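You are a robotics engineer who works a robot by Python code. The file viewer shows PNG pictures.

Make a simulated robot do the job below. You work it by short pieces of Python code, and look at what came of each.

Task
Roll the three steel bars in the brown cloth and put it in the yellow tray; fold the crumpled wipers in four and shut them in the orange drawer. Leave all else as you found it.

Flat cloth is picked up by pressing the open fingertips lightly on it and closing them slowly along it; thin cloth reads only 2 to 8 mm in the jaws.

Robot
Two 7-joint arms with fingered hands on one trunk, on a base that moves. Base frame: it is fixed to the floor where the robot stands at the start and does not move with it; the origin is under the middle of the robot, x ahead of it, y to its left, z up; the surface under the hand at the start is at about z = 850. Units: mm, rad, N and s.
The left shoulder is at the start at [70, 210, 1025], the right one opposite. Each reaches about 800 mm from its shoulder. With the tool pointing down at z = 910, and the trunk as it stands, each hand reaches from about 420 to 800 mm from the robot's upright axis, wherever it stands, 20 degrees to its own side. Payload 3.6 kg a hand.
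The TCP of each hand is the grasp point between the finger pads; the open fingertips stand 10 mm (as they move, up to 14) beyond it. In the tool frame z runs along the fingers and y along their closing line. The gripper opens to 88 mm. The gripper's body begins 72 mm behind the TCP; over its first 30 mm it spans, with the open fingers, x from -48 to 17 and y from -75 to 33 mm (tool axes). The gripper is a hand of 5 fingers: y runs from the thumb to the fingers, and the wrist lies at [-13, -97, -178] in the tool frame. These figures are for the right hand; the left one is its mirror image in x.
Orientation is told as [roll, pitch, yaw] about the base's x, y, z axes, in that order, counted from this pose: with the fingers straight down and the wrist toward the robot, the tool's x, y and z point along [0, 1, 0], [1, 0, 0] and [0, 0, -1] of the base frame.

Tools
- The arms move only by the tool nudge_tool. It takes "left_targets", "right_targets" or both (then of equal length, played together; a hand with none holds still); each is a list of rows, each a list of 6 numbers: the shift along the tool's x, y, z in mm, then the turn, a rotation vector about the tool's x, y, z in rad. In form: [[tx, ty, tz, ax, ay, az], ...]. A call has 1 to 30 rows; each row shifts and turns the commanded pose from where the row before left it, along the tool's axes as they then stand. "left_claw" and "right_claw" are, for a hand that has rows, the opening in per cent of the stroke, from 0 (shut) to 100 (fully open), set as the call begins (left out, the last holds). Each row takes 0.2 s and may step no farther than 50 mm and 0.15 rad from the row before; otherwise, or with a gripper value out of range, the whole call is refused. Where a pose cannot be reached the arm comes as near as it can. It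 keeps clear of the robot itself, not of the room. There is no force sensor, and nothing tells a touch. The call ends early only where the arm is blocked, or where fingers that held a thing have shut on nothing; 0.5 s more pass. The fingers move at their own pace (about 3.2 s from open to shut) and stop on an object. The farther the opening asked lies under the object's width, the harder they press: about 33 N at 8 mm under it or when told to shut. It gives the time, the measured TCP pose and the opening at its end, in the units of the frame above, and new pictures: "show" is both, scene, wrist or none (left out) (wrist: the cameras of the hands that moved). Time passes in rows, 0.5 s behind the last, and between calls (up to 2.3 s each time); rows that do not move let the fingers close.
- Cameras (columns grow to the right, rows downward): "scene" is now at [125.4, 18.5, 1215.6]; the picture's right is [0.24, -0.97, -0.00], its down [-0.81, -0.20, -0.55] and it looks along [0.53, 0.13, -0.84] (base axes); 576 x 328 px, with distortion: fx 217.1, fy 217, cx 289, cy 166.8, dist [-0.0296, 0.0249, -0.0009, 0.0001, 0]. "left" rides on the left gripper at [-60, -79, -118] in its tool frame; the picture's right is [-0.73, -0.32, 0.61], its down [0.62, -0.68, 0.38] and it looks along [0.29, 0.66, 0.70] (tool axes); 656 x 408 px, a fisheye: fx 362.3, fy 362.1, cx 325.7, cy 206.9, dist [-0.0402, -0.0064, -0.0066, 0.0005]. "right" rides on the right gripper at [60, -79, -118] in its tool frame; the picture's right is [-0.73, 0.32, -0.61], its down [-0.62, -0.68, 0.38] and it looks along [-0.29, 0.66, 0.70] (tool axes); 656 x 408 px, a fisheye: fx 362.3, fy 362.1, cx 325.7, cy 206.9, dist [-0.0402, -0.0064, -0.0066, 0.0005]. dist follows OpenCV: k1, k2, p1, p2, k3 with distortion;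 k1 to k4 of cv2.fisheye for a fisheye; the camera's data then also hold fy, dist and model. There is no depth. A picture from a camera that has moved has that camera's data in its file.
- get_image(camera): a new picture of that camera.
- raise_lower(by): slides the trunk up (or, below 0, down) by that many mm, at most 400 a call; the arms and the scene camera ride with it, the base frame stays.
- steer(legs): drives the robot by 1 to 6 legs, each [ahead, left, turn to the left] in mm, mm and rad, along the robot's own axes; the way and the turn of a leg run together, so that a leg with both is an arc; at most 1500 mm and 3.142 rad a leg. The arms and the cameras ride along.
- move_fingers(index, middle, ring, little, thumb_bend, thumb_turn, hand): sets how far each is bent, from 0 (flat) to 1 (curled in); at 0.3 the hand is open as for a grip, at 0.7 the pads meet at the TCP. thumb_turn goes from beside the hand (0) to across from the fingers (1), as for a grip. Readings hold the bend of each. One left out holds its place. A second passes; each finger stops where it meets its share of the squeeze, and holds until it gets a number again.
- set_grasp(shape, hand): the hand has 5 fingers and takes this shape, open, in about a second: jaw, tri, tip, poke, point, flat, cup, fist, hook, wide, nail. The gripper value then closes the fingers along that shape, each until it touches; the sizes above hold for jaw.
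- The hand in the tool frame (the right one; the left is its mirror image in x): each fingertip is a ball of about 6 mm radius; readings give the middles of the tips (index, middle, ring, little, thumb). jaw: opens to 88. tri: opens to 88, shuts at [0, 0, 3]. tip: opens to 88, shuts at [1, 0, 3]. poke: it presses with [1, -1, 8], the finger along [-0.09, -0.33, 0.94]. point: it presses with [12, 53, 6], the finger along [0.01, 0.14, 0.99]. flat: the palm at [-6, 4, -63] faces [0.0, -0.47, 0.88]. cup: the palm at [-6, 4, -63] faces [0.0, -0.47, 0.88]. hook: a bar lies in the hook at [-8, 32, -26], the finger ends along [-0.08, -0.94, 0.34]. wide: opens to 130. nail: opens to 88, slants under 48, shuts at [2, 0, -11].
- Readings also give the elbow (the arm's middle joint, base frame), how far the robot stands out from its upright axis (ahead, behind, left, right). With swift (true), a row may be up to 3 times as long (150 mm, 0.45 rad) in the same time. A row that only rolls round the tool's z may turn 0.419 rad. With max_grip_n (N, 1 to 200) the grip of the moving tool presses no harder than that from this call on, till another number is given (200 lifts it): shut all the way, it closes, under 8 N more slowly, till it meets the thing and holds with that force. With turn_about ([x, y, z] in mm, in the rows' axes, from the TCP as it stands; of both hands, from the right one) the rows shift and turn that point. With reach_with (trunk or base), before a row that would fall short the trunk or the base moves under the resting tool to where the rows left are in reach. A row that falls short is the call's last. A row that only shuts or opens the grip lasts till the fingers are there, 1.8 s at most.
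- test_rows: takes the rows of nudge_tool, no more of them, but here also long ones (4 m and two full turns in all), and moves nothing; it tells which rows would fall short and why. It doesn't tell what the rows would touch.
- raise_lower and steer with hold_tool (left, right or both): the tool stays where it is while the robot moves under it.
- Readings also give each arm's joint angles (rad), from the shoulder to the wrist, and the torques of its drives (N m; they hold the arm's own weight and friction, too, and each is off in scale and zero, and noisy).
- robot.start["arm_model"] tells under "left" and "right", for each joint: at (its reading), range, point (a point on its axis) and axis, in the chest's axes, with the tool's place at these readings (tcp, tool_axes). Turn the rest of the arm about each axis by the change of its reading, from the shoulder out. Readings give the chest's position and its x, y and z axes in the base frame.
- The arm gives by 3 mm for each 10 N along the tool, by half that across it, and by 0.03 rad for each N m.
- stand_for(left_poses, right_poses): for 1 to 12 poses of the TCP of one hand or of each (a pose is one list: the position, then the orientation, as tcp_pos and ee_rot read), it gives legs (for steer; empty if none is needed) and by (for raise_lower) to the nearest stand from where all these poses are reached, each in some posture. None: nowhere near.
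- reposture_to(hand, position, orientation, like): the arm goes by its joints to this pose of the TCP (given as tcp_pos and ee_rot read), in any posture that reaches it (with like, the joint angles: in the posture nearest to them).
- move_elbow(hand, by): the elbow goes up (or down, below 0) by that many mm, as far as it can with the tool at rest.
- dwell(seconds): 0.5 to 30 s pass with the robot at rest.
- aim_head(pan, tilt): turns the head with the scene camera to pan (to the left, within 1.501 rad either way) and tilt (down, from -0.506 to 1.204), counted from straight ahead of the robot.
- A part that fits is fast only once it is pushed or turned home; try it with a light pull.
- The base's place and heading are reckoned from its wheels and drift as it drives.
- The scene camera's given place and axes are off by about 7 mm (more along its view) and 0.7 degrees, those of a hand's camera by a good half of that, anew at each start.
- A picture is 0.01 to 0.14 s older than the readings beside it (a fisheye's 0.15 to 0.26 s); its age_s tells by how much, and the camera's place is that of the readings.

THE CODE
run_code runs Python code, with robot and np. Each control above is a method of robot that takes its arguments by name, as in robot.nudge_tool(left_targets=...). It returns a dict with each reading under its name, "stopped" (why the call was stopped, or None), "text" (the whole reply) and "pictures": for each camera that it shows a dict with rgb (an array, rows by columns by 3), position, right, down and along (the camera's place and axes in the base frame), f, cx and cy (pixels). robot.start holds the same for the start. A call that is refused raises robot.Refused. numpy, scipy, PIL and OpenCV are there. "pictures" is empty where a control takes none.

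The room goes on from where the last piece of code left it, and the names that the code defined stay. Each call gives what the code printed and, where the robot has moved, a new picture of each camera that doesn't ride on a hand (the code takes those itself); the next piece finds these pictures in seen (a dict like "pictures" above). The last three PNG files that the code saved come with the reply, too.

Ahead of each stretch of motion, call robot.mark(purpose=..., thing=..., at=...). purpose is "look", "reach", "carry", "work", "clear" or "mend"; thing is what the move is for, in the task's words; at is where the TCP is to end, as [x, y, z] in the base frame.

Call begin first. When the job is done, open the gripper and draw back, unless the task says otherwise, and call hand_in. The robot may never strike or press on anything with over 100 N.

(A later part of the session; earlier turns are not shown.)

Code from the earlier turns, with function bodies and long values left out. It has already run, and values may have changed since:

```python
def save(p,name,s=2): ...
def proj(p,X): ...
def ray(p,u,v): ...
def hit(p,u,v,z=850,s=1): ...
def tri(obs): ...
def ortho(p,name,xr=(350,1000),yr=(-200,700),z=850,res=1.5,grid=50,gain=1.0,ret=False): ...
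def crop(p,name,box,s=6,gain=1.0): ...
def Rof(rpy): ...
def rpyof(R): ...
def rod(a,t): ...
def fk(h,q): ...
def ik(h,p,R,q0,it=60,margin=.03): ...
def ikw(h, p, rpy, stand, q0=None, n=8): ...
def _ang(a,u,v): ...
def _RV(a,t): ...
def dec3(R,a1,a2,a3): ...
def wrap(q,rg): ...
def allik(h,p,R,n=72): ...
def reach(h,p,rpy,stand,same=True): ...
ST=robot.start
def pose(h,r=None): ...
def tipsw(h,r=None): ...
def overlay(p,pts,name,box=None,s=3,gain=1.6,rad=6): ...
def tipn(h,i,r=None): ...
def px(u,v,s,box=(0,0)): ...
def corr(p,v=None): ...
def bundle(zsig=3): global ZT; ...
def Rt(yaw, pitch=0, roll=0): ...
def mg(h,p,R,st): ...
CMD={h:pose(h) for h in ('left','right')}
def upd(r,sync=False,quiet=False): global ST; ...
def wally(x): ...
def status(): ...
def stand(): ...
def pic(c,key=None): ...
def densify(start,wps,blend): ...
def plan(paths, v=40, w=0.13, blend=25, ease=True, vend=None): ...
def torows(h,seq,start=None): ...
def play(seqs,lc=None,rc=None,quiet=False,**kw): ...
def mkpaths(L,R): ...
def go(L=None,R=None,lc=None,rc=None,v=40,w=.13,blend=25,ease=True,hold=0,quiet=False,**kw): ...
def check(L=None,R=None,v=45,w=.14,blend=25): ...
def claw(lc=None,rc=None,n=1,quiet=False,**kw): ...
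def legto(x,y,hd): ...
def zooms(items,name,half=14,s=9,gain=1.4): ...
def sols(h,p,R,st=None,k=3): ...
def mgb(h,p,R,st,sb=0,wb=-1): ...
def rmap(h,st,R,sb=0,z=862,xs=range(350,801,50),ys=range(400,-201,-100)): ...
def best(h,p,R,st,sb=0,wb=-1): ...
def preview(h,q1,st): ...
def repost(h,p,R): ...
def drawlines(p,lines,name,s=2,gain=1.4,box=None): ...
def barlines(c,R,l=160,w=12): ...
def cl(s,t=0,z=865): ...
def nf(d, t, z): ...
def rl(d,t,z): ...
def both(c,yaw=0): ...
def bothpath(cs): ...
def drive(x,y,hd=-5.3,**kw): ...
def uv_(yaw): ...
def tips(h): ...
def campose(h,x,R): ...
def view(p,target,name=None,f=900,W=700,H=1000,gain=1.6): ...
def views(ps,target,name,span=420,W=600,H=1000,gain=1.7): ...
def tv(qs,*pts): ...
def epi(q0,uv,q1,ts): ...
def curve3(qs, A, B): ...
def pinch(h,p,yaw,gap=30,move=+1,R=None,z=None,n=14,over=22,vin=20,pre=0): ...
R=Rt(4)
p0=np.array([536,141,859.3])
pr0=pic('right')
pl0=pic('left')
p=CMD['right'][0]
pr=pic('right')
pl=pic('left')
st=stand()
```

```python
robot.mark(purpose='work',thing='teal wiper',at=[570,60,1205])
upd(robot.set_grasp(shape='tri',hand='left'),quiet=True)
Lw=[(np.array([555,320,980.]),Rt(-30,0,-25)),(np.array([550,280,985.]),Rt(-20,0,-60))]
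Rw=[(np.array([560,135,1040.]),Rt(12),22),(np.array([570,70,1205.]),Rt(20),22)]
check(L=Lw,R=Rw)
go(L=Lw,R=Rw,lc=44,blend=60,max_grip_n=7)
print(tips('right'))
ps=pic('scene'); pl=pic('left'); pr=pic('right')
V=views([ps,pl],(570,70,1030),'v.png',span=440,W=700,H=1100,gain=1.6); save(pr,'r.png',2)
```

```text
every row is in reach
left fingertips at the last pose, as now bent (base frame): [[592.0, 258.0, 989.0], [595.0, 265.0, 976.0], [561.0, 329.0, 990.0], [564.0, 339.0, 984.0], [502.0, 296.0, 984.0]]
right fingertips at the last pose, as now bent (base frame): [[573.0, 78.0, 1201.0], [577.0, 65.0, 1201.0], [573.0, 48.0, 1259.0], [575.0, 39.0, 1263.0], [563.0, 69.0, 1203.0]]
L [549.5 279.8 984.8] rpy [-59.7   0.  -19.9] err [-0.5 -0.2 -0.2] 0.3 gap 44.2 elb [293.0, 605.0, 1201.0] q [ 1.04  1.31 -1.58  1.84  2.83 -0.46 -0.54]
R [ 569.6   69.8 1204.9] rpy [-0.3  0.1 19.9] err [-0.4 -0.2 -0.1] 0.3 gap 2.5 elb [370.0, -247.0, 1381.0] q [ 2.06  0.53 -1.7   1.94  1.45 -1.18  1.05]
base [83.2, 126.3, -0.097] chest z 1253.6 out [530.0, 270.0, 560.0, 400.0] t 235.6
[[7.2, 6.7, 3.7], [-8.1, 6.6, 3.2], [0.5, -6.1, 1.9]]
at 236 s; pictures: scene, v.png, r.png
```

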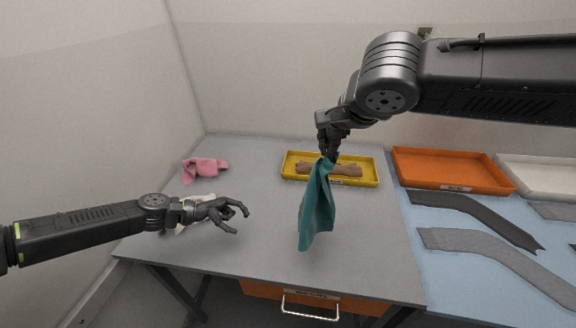

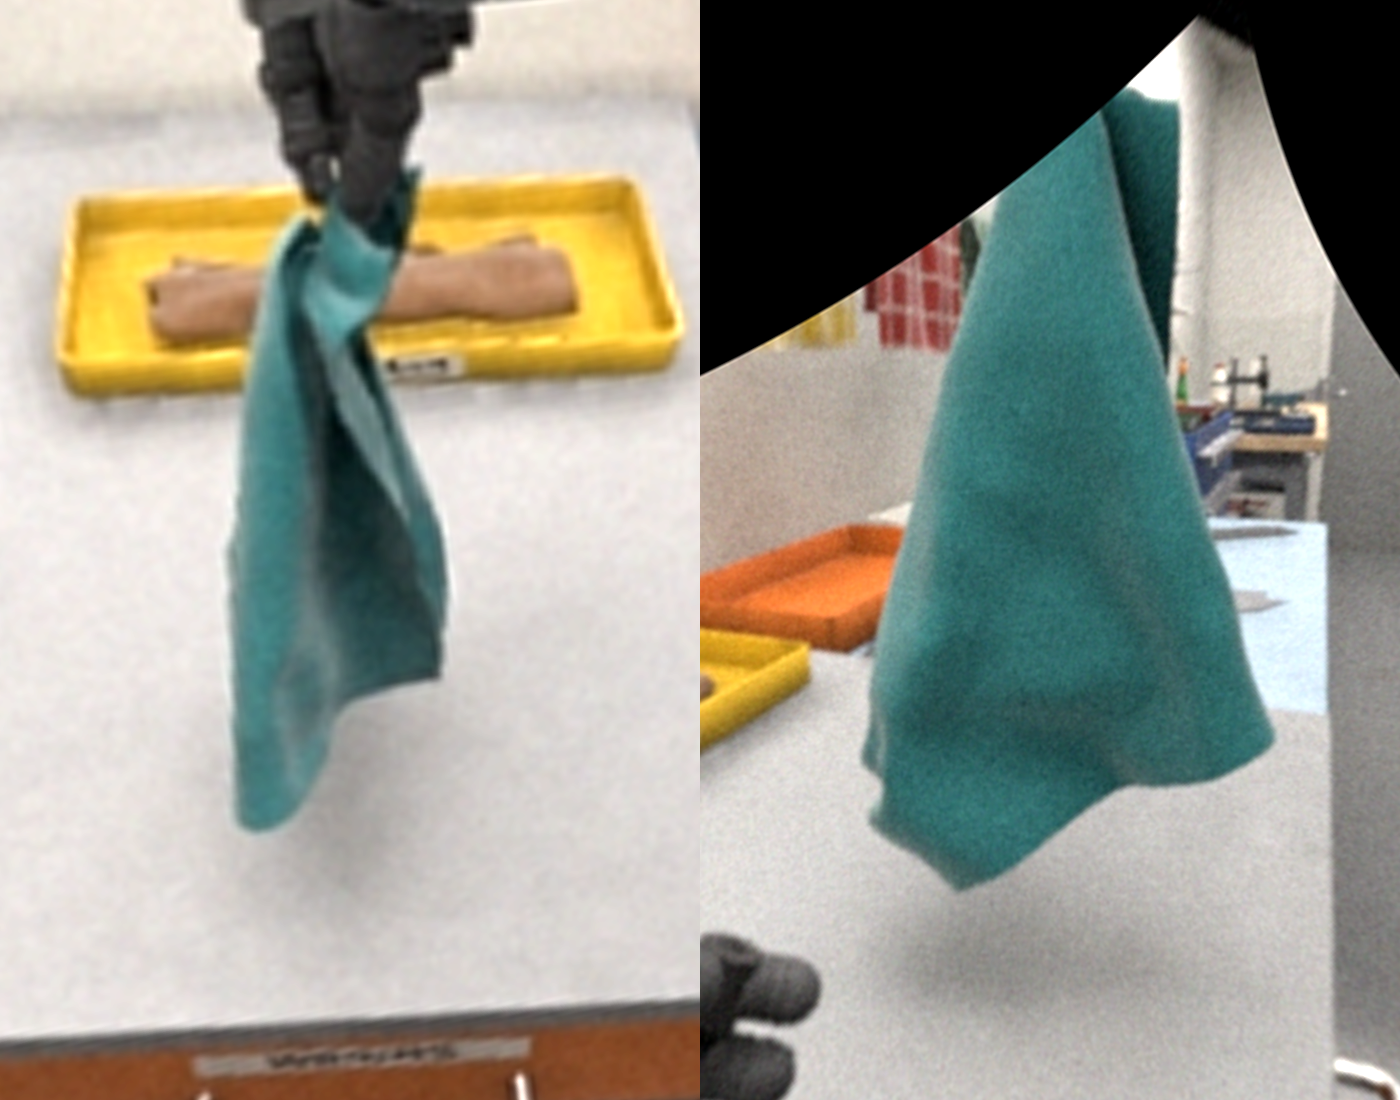

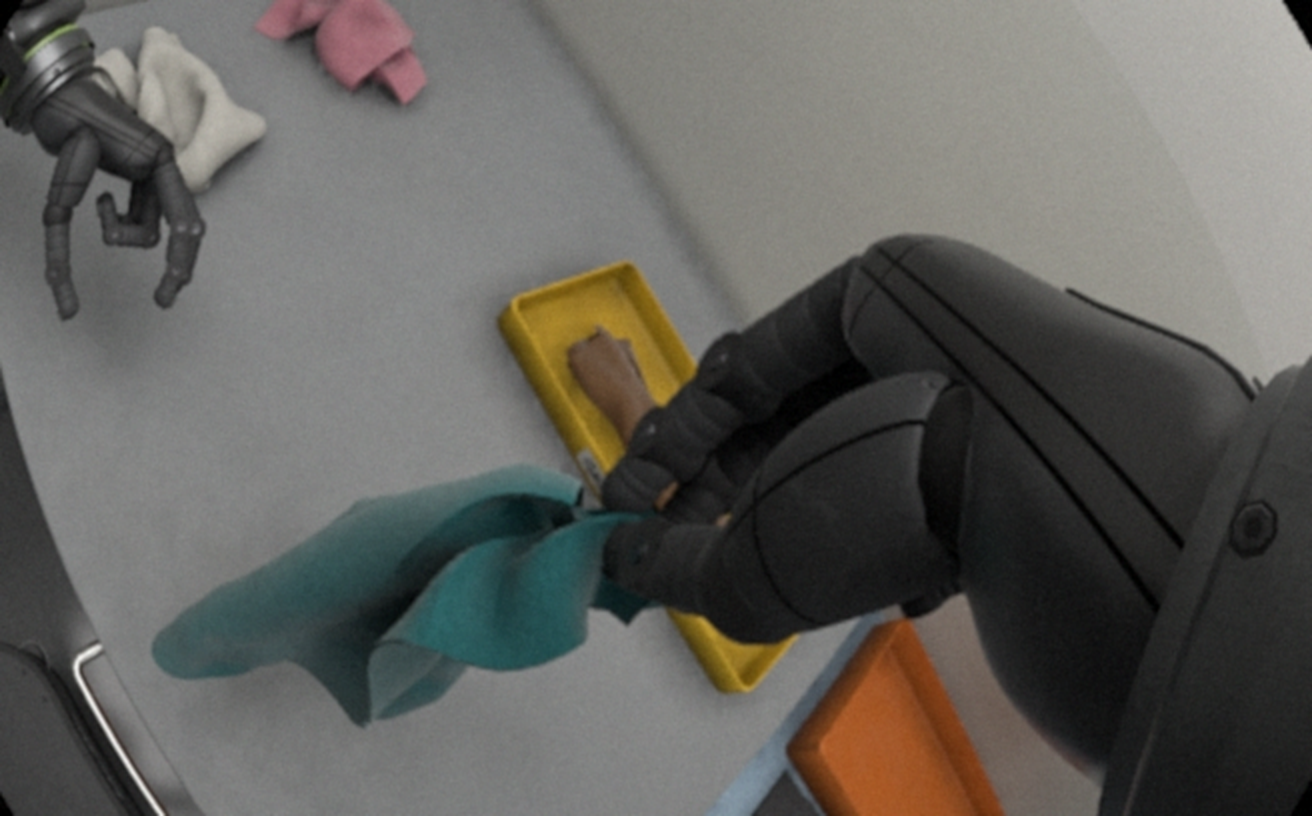

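```python
V=views([ps,pl,pr],(570,70,1000),'v.png',span=330,W=640,H=900,gain=1.8)
```

```text
at 236 s; pictures: v.png
```

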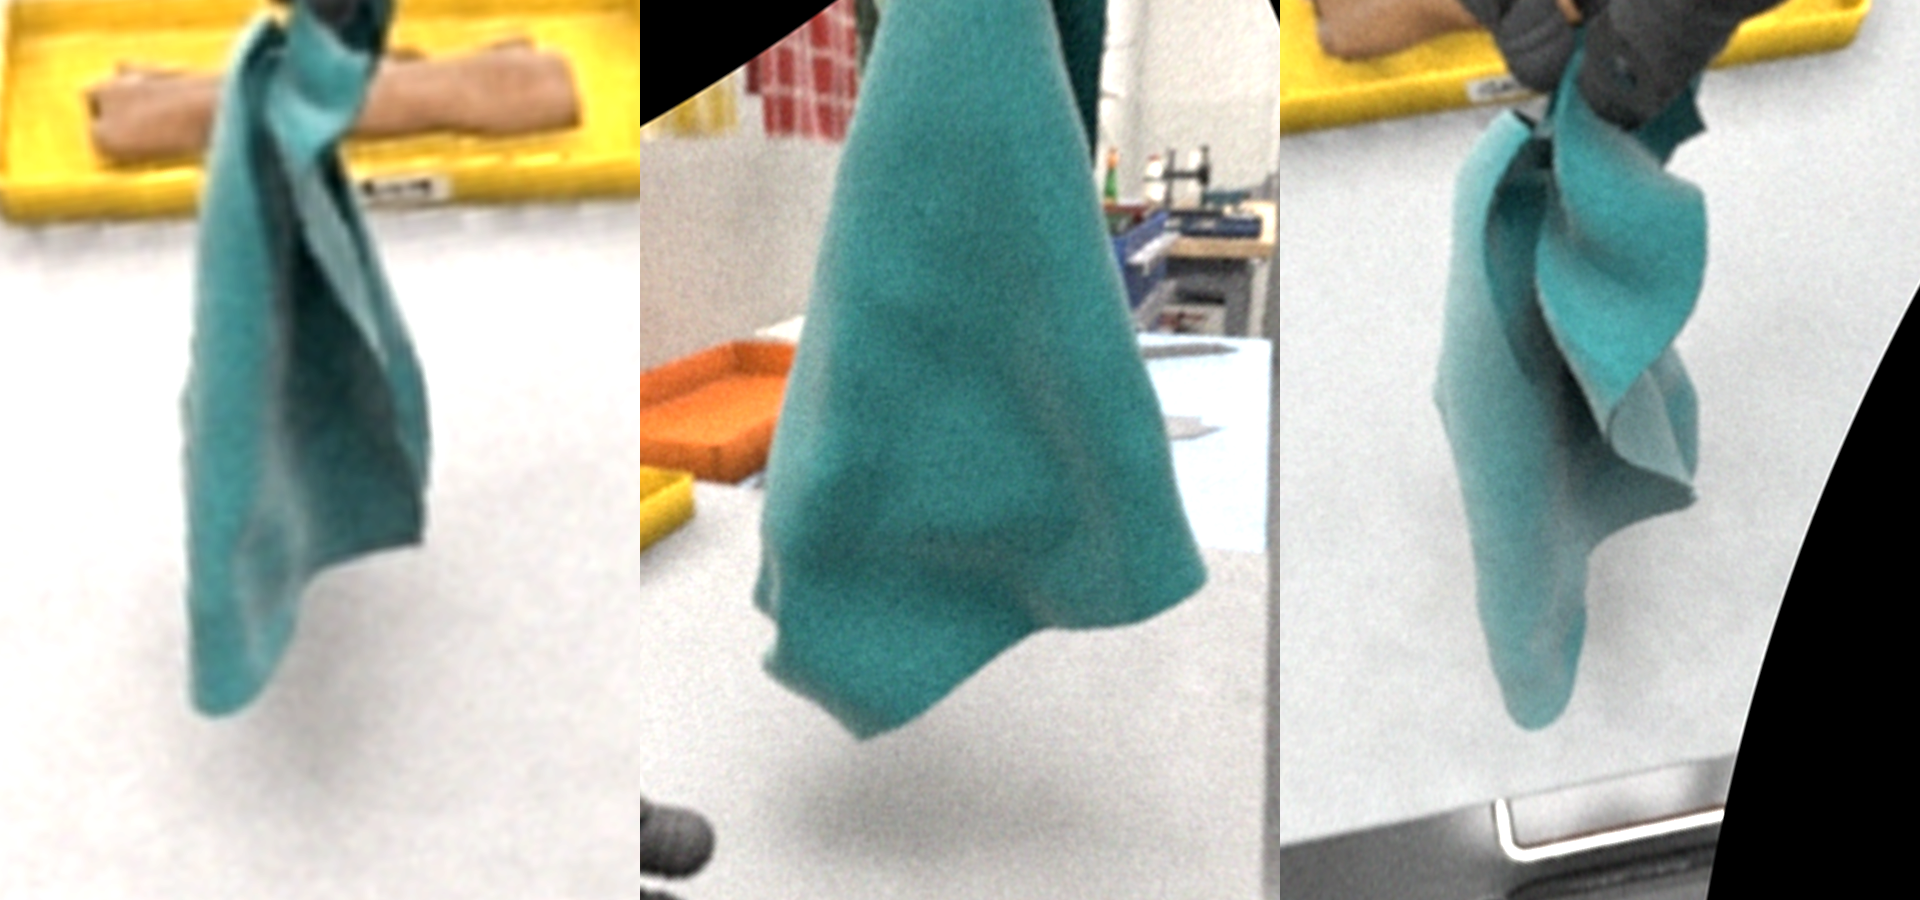

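```python
print('B',tv(V,(423,544),(1697,498)))
print('near fold',tv(V,(215,715),(1207,578),(1535,728)))
print('hem mid',tv(V,(310,577),(1592,552)))
print('far-left',tv(V,(183,400),(1435,395)), tv(V,(183,400),(757,603)), tv(V,(183,400),(765,662)),tv(V,(1435,395),(757,603)),tv(V,(1435,395),(765,662)))
print('hem AB',curve3(V,[(335,150),(360,250),(385,365),(405,440),(422,500)],[(1705,200),(1690,310),(1650,370),(1612,415),(1612,445),(1650,470),(1697,495)]))
print('right bulge',tv(V,(428,440),(1697,440)))
print('lowest ray', [hit(V[1],862-640,740,z).round(0) for z in (860,870,880,890,900)])
print(ps['position'],pl['position'],pr['position'])
```

```text
B (array([552.2,  33.1, 955.7]), [0.4, 0.4])
near fold (array([481.4, 119.4, 980.2]), [2.4, 1.4, 1.4])
hem mid (array([541.6,  79.8, 959.9]), [1.6, 1.6])
far-left (array([610.7, 120.6, 990. ]), [3.7, 3.7]) (array([634.1, 116.5, 955.5]), [2.6, 2.6]) (array([638.6, 116.6, 937.5]), [10.5, 10.5]) (array([625.6, 127. , 959.6]), [1.0, 1.0]) (array([628.9, 127.5, 938.9]), [3.9, 3.9])
hem AB [[5.2750e+02 7.2700e+01 1.1845e+03 0.0000e+00]
 [5.5290e+02 6.0400e+01 1.1201e+03 1.0000e-01]
 [5.9140e+02 4.2600e+01 1.0182e+03 1.0000e-01]
 [6.3070e+02 2.3500e+01 9.1840e+02 1.0000e-01]
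 [6.7500e+02 1.7000e+00 8.0720e+02 2.0000e-01]]
right bulge (array([ 561.4,   34.1, 1009. ]), [2.3, 2.3])
lowest ray [array([617.,  59., 860.]), array([612.,  72., 870.]), array([607.,  85., 880.]), array([602.,  98., 890.]), array([597., 112., 900.])]
[ 220.65511162  124.11962419 1466.92290464] [ 498.22898733  376.93816028 1101.96285178] [ 476.63948041   96.825893   1315.69560305]
at 236 s; pictures: none, as the robot has not moved
```

```python
s=stand()
print([((x,y,yw),round(float(mgb('right',(x,y,1205),Rt(yw),s)),2)) for x,y in ((520,80),(500,40),(540,40)) for yw in (90,110,130,145)])
check(R=[(np.array([520,70,1205.]),Rt(135))])
print([((yw,rl),round(float(mgb('left',(560,80,965),Rt(yw,0,rl),s)),2)) for yw in (-60,-50,-40,-30) for rl in (-50,-65,-80)])
```

```text
[((520, 80, 90), 0.42), ((520, 80, 110), 0.24), ((520, 80, 130), 0.04), ((520, 80, 145), -1.0), ((500, 40, 90), 0.41), ((500, 40, 110), 0.23), ((500, 40, 130), 0.05), ((500, 40, 145), -1.0), ((540, 40, 90), 0.37), ((540, 40, 110), 0.18), ((540, 40, 130), -1.0), ((540, 40, 145), -1.0)]
every row is in reach
right fingertips at the last pose, as now bent (base frame): [[510.0, 69.0, 1202.0], [521.0, 79.0, 1202.0], [538.0, 82.0, 1260.0], [545.0, 88.0, 1264.0], [524.0, 65.0, 1203.0]]
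[((-60, -50), 0.5), ((-60, -65), 0.31), ((-60, -80), 0.11), ((-50, -50), 0.67), ((-50, -65), 0.49), ((-50, -80), 0.32), ((-40, -50), 0.86), ((-40, -65), 0.67), ((-40, -80), 0.49), ((-30, -50), 0.76), ((-30, -65), 0.85), ((-30, -80), 0.67)]
at 238 s; pictures: scene
```

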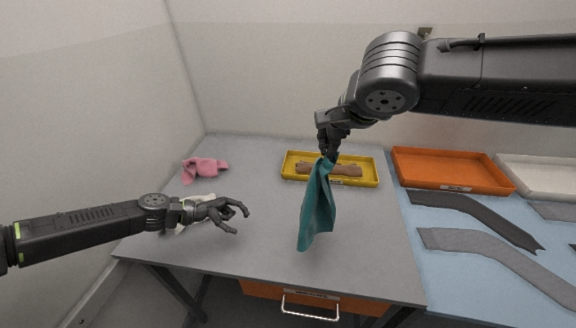

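```python
robot.mark(purpose='reach',thing='teal wiper',at=[635,160,1005])
Lw=[(np.array([610,235,995.]),Rt(-32,0,-61)),(np.array([635,160,1005.]),Rt(-43,0,-62))]
Rw=[(np.array([545,72,1205.]),Rt(70)),(np.array([520,75,1205.]),Rt(120))]
go(L=Lw,R=Rw,w=.12,blend=50,hold=2)
print(tips('right'))
ps=pic('scene'); pl=pic('left'); pr=pic('right')
V=views([ps,pl,pr],(545,70,1000),'v.png',span=330,W=640,H=900,gain=1.8); save(pl,'l.png',2)
```

```text
L [ 634.8  159.6 1004.6] rpy [-61.8   0.2 -42.9] err [-0.2 -0.4 -0.4] 0.3 gap 44.2 elb [418.0, 477.0, 1142.0] q [ 1.09  0.69 -1.31  1.2   2.47 -1.   -0.29]
R [ 519.4   74.6 1205.3] rpy [1.0e-01 1.0e-01 1.2e+02] err [-0.6 -0.4  0.3] 0.2 gap 2.8 elb [395.0, -231.0, 1344.0] q [ 1.89  0.47 -1.61  1.55  2.43 -1.39 -1.11]
base [83.2, 126.3, -0.097] chest z 1253.7 out [620.0, 270.0, 460.0, 390.0] t 241.8
[[7.2, 6.7, 3.7], [-8.1, 4.4, 3.5], [0.5, -5.2, 2.2]]
at 243 s; pictures: scene, v.png, l.png
```

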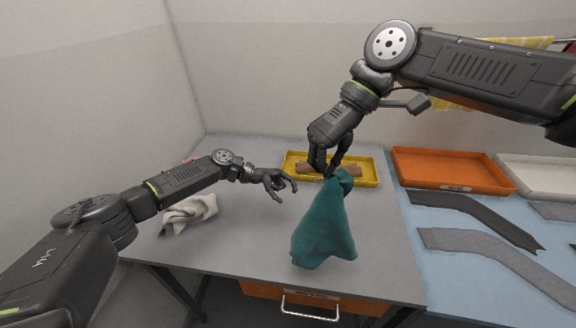

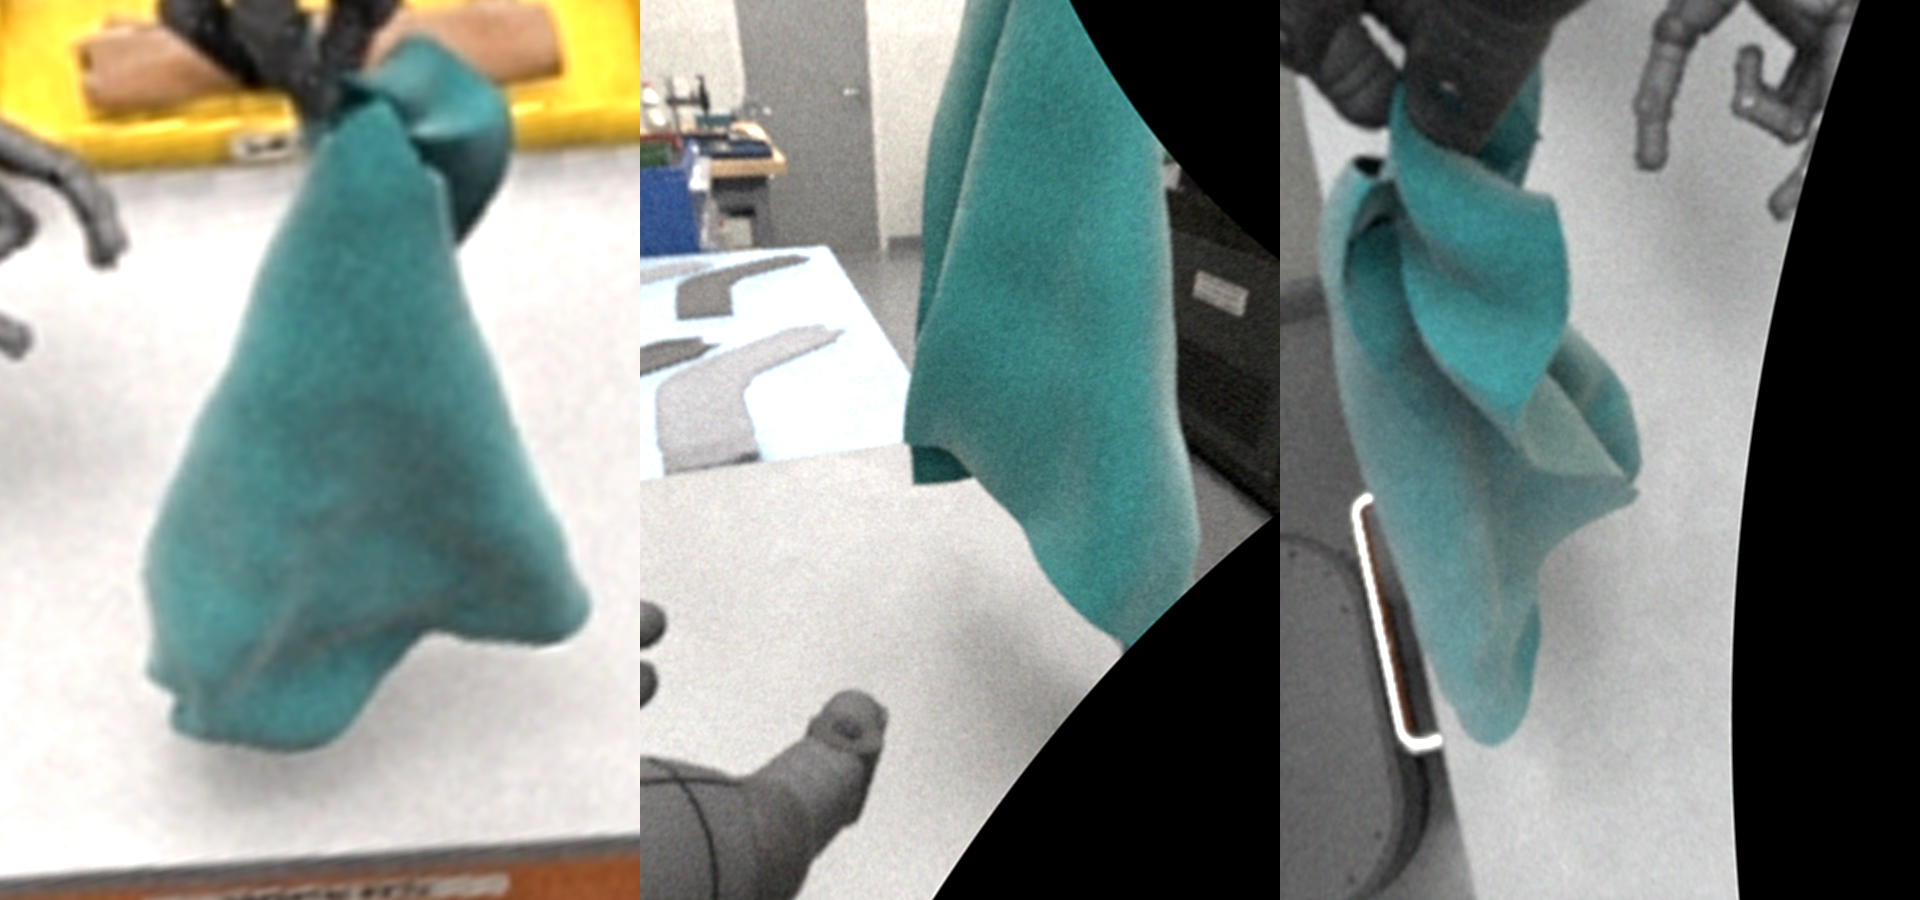

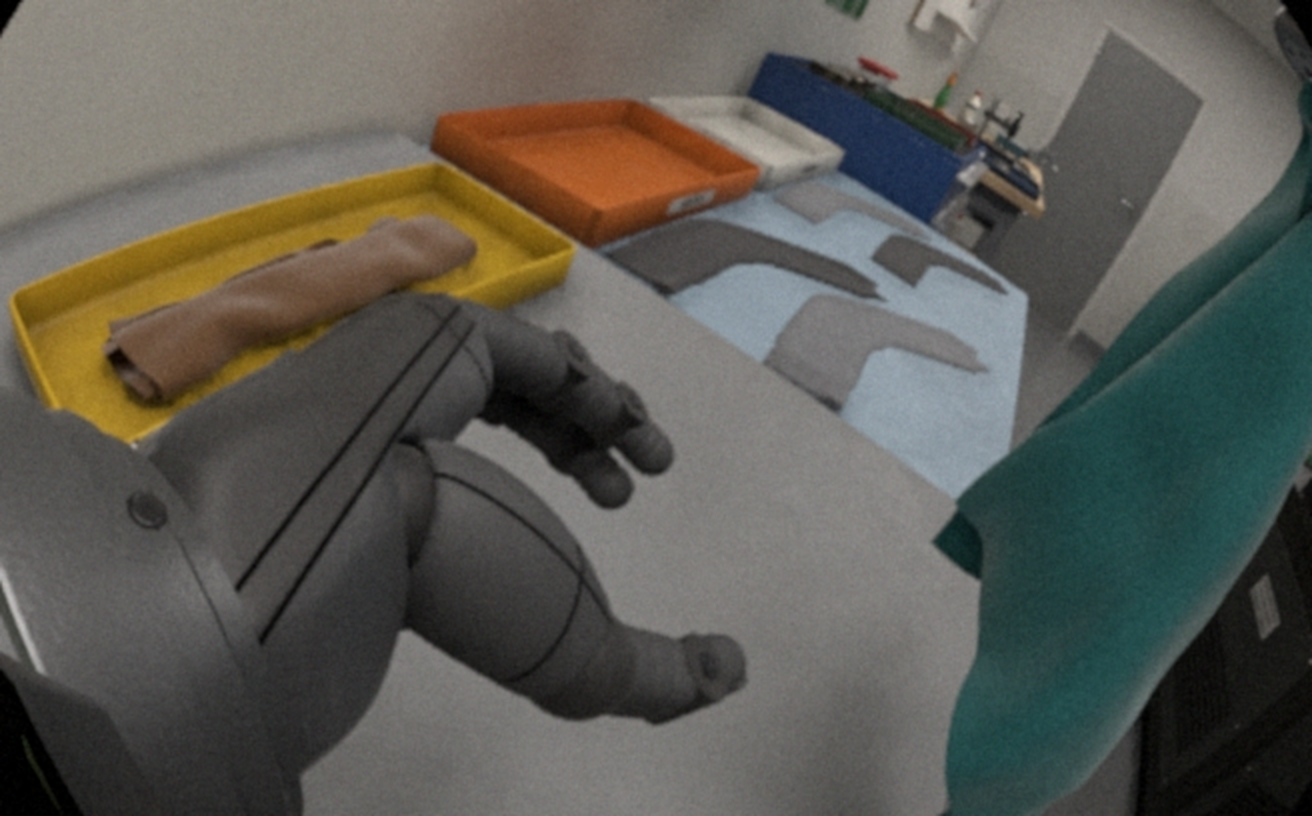

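```python
V=views([pl,pr],(555,65,965),'v.png',span=130,W=900,H=900,gain=2.2)
```

```text
at 243 s; pictures: v.png
```

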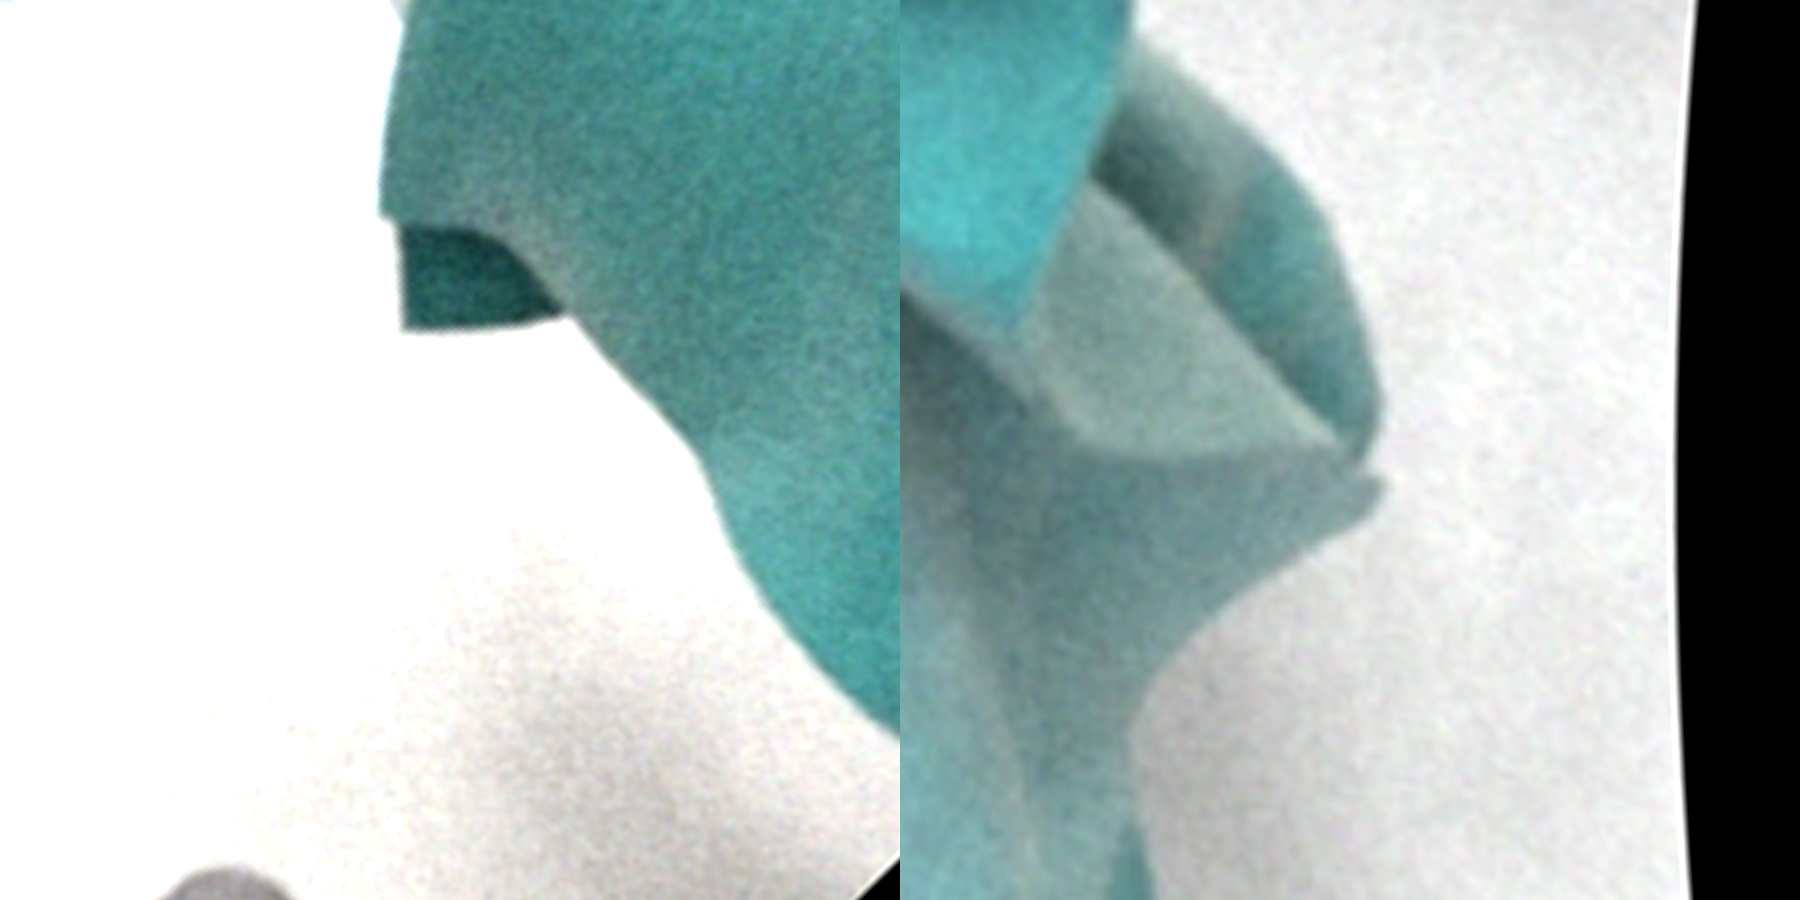

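```python
for a in [(404,330),(380,212)]:
    for b in [(1372,515),(1387,482),(1360,465),(1383,405)]:
        print(a,b,tv(V,a,b))
print('BC',curve3(V,[(404,330),(480,333),(560,316)],[(1372,515),(1300,557),(1220,607),(1160,670),(1130,740)]))
print('AD',curve3(V,[(380,212),(385,110),(400,30)],[(1360,465),(1383,405),(1360,310),(1320,210),(1250,130)]))
print(pl['position'],pr['position'])
```

```text
(404, 330) (1372, 515) (array([554.4,  51.4, 977.2]), [2.7, 2.7])
(404, 330) (1387, 482) (array([556.8,  54.5, 979.6]), [1.4, 1.4])
(404, 330) (1360, 465) (array([556.1,  57.5, 981.1]), [3.0, 3.0])
(404, 330) (1383, 405) (array([560.2,  63.3, 985.3]), [0.9, 0.9])
(380, 212) (1372, 515) (array([554.2,  47.1, 994.3]), [4.7, 4.7])
(380, 212) (1387, 482) (array([556.5,  50.1, 996.3]), [3.4, 3.4])
(380, 212) (1360, 465) (array([555.8,  53. , 997.6]), [5.0, 5.0])
(380, 212) (1383, 405) (array([ 559.7,   58.6, 1001.1]), [2.9, 2.9])
BC [[5.544e+02 5.140e+01 9.772e+02 2.700e+00]
 [5.457e+02 5.230e+01 9.755e+02 0.000e+00]
 [5.327e+02 5.130e+01 9.753e+02 1.000e-01]]
AD [[ 559.6   58.4 1001.     2.9]
 [ 557.7   55.3 1014.2    2.8]
 [ 555.5   52.9 1024.3    2. ]]
[ 629.08900393  271.91576958 1119.38317521] [ 509.99712313  -21.74902538 1316.56436123]
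at 243 s; pictures: none, as the robot has not moved
```

```python
ps=pic('scene'); pl=pic('left'); pr=pic('right')
V=views([pl,pr],(555,58,975),'v.png',span=130,W=900,H=900,gain=2.2)
print(ST['clock'],pl.get('age_s'),pr.get('age_s'))
V2=views([ps,pl,pr],(545,70,1000),'v2.png',span=330,W=640,H=900,gain=1.8)
```

```text
241.8 0.229 0.237
at 243 s; pictures: v.png, v2.png
```

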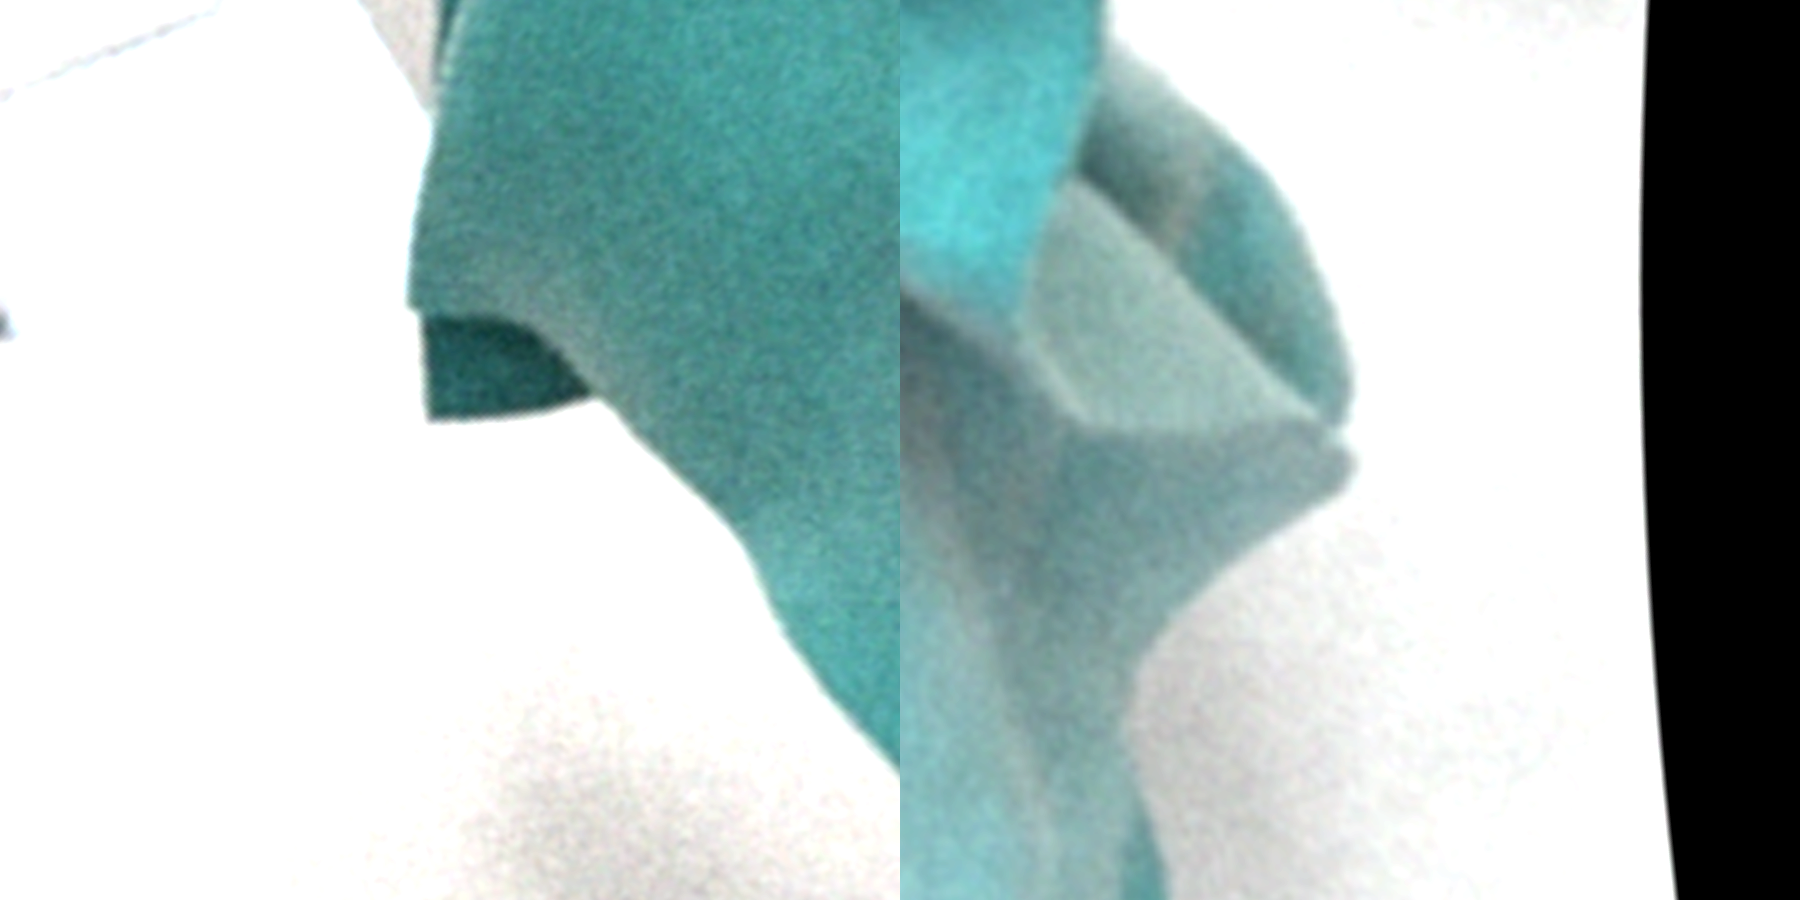

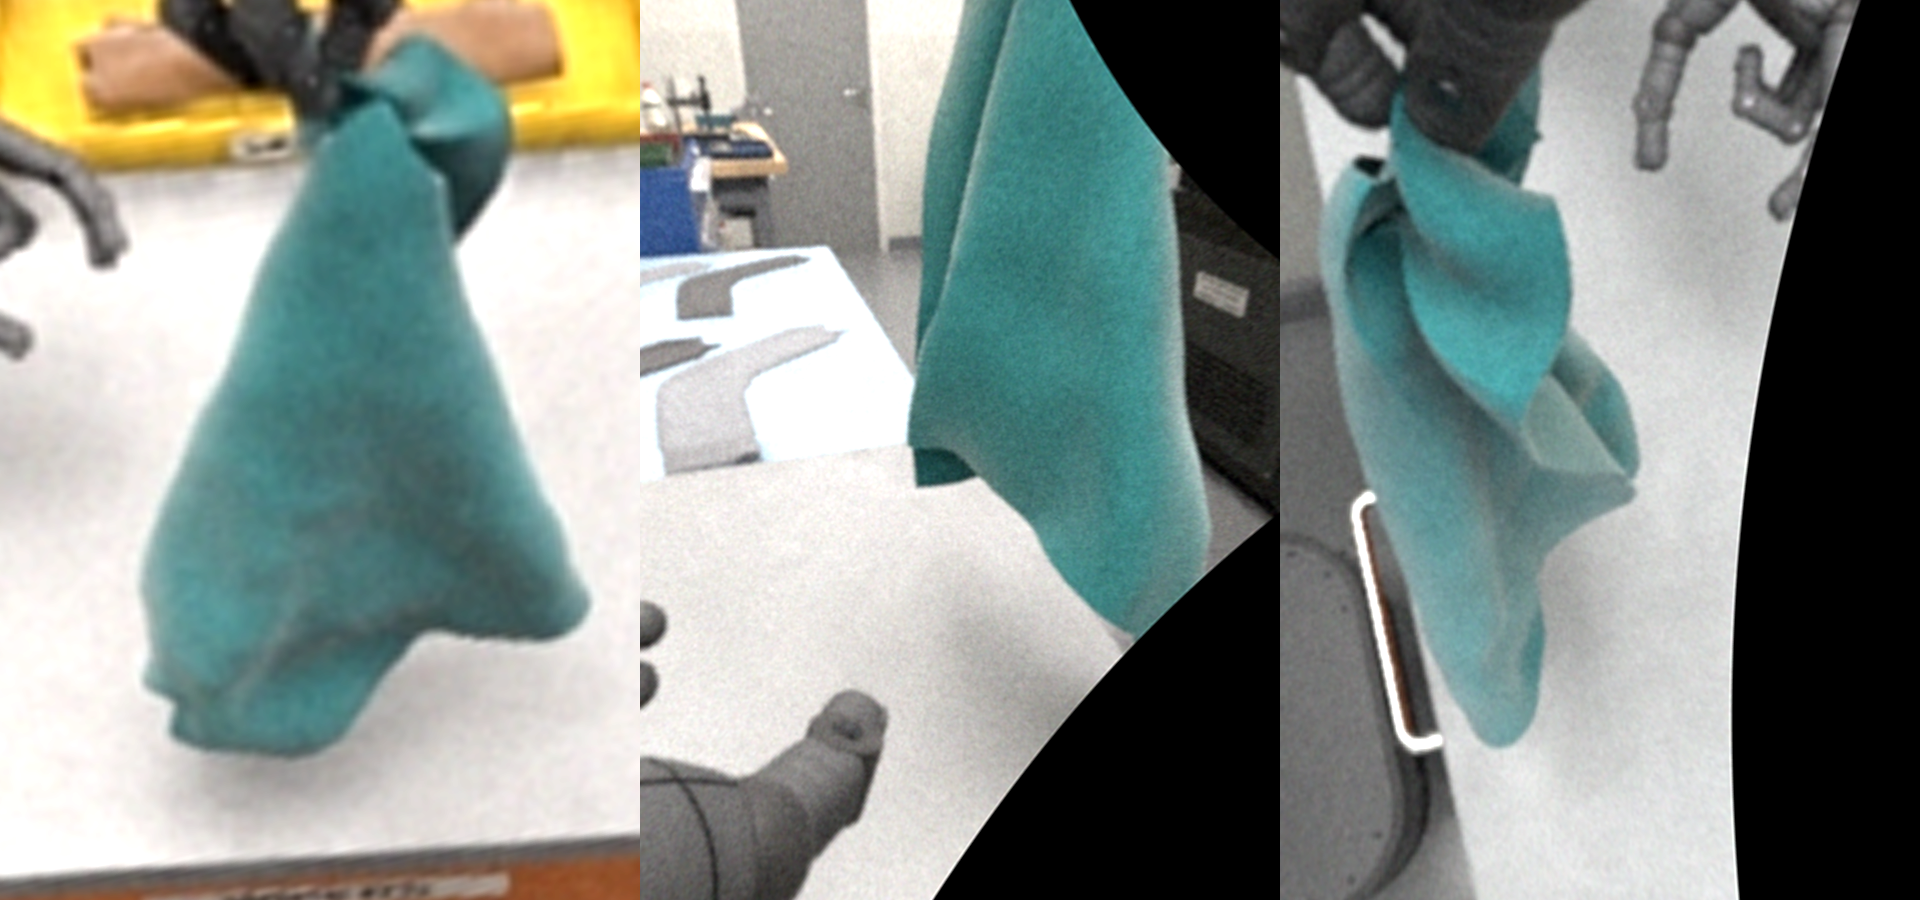

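```python
for a in [(428,421),(408,303)]:
    for b in [(1343,492),(1357,462),(1338,432),(1352,385)]:
        print(a,b,tv(V,a,b))
print('BC',curve3(V,[(428,421),(510,420),(590,400)],[(1343,492),(1290,525),(1210,578),(1150,650),(1125,730)]))
print('near fold',tv(V2,(585,612),(1500,745)))
print('C?',tv(V2,(330,748),(1540,640)))
print(ST['clock'])
V3=views([ps,pr],(520,75,1180),'v3.png',span=160,W=900,H=900,gain=2.0)
```

```text
(428, 421) (1343, 492) (array([553.5,  52. , 976. ]), [2.7, 2.7])
(428, 421) (1357, 462) (array([555.8,  54.8, 978.1]), [1.3, 1.3])
(428, 421) (1338, 432) (array([556.2,  59.1, 980.7]), [2.3, 2.3])
(428, 421) (1352, 385) (array([559.4,  63.8, 984.1]), [0.7, 0.7])
(408, 303) (1343, 492) (array([553.1,  47.6, 993.3]), [4.5, 4.5])
(408, 303) (1357, 462) (array([555.3,  50.4, 995. ]), [3.1, 3.1])
(408, 303) (1338, 432) (array([555.7,  54.5, 997.2]), [4.0, 4.0])
(408, 303) (1352, 385) (array([ 558.8,   59.1, 1000.1]), [2.5, 2.5])
BC [[5.535e+02 5.200e+01 9.760e+02 2.700e+00]
 [5.438e+02 5.270e+01 9.748e+02 1.000e-01]
 [5.306e+02 5.160e+01 9.750e+02 1.000e-01]]
near fold (array([474.8, -14.1, 978.5]), [0.4, 0.4])
C? (array([503.5,  52.8, 811.5]), [19.8, 19.8])
241.8
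at 243 s; pictures: v3.png
```

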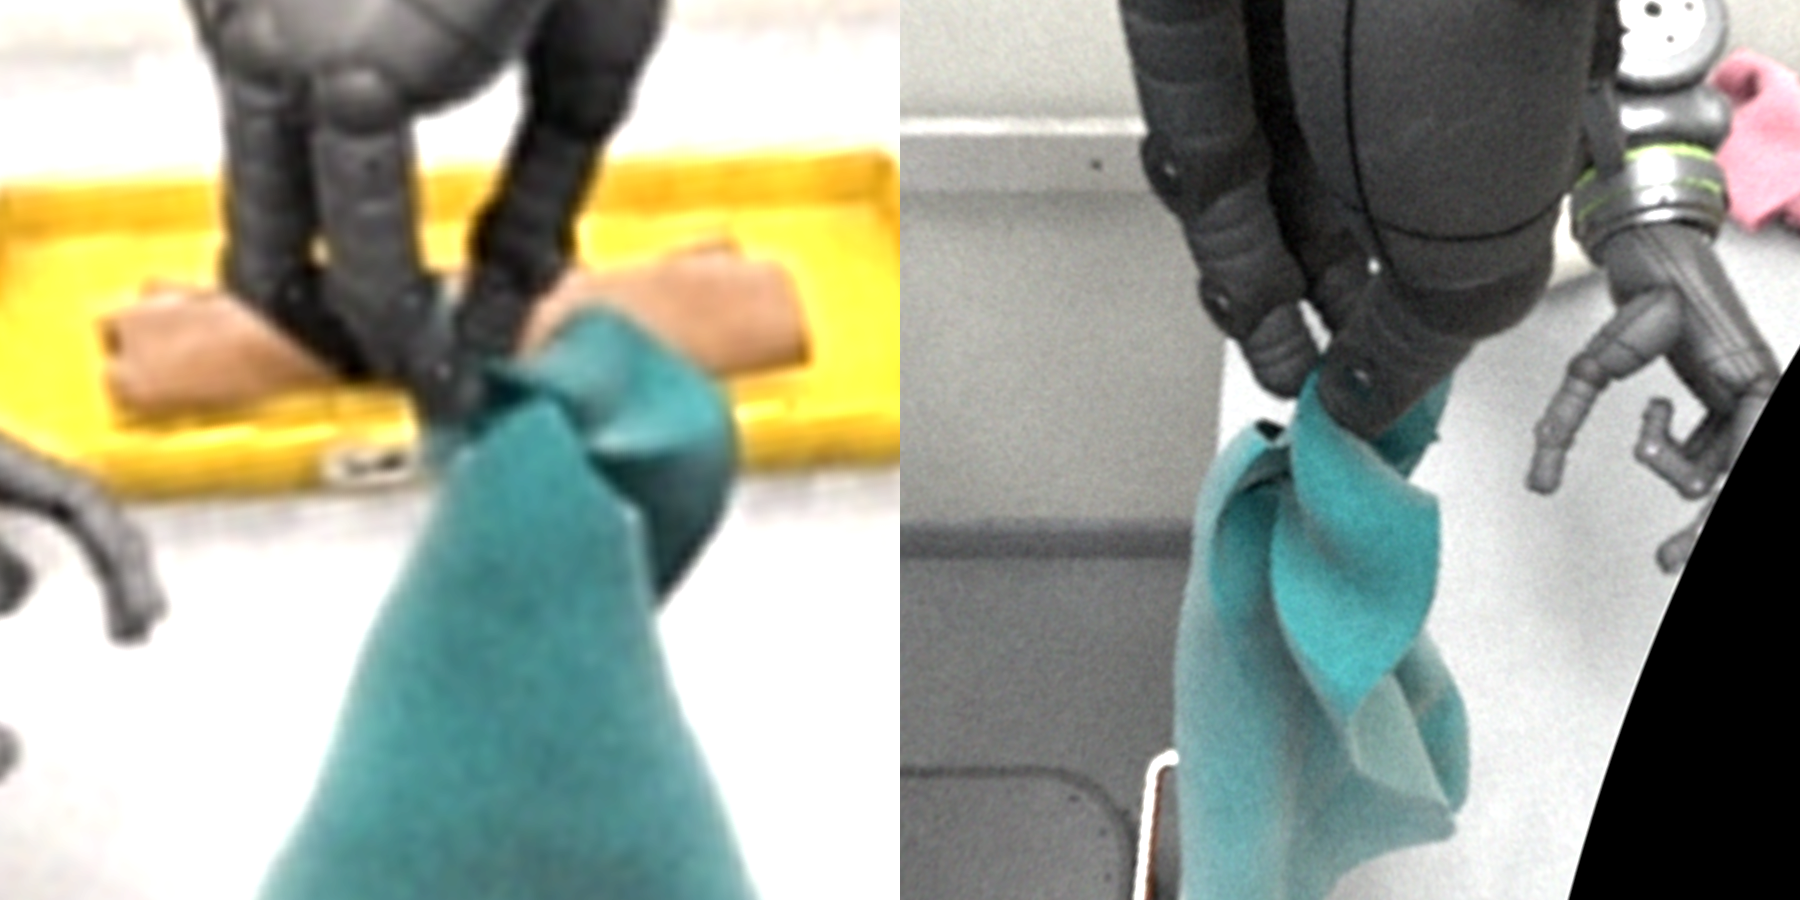

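```python
RL=Rt(-54,0,-72); G=np.array([547.3,58.8,980.])
robot.mark(purpose='reach',thing='teal wiper',at=G.tolist())
Lw=[(G-50*RL[:,2],RL,14)]; Rw=[(np.array([520,75,1205.]),Rt(133))]
go(L=Lw,R=Rw,lc=22,w=.04,hold=3)
print(tips('right'),tips('left'))
ps=pic('scene'); pl=pic('left'); pr=pic('right')
V=views([pl,pr],(560,62,980),'v.png',span=130,W=900,H=900,gain=2.2)
```

```text
L [585.7  85.9 995.3] rpy [-71.8   0.1 -54. ] err [-0.1 -0.9 -0.2] 0.2 gap 23.0 elb [428.0, 423.0, 1108.0] q [ 1.    0.5  -1.24  1.12  2.48 -1.14 -0.29]
R [ 519.8   74.1 1205.3] rpy [ 1.000e-01 -1.000e-01  1.331e+02] err [-0.2 -0.9  0.3] 0.2 gap 2.8 elb [384.0, -194.0, 1404.0] q [ 2.14  0.34 -1.99  1.45  2.78 -1.41 -1.55]
base [83.2, 126.3, -0.097] chest z 1253.2 out [610.0, 270.0, 410.0, 360.0] t 245.0
[[7.2, 6.7, 3.7], [-8.1, 4.4, 3.5], [0.5, -5.2, 2.2]] [[-7.3, 16.6, 3.3], [7.3, 17.3, 3.6], [0.1, -18.1, 1.9]]
at 245 s; pictures: scene, v.png
```

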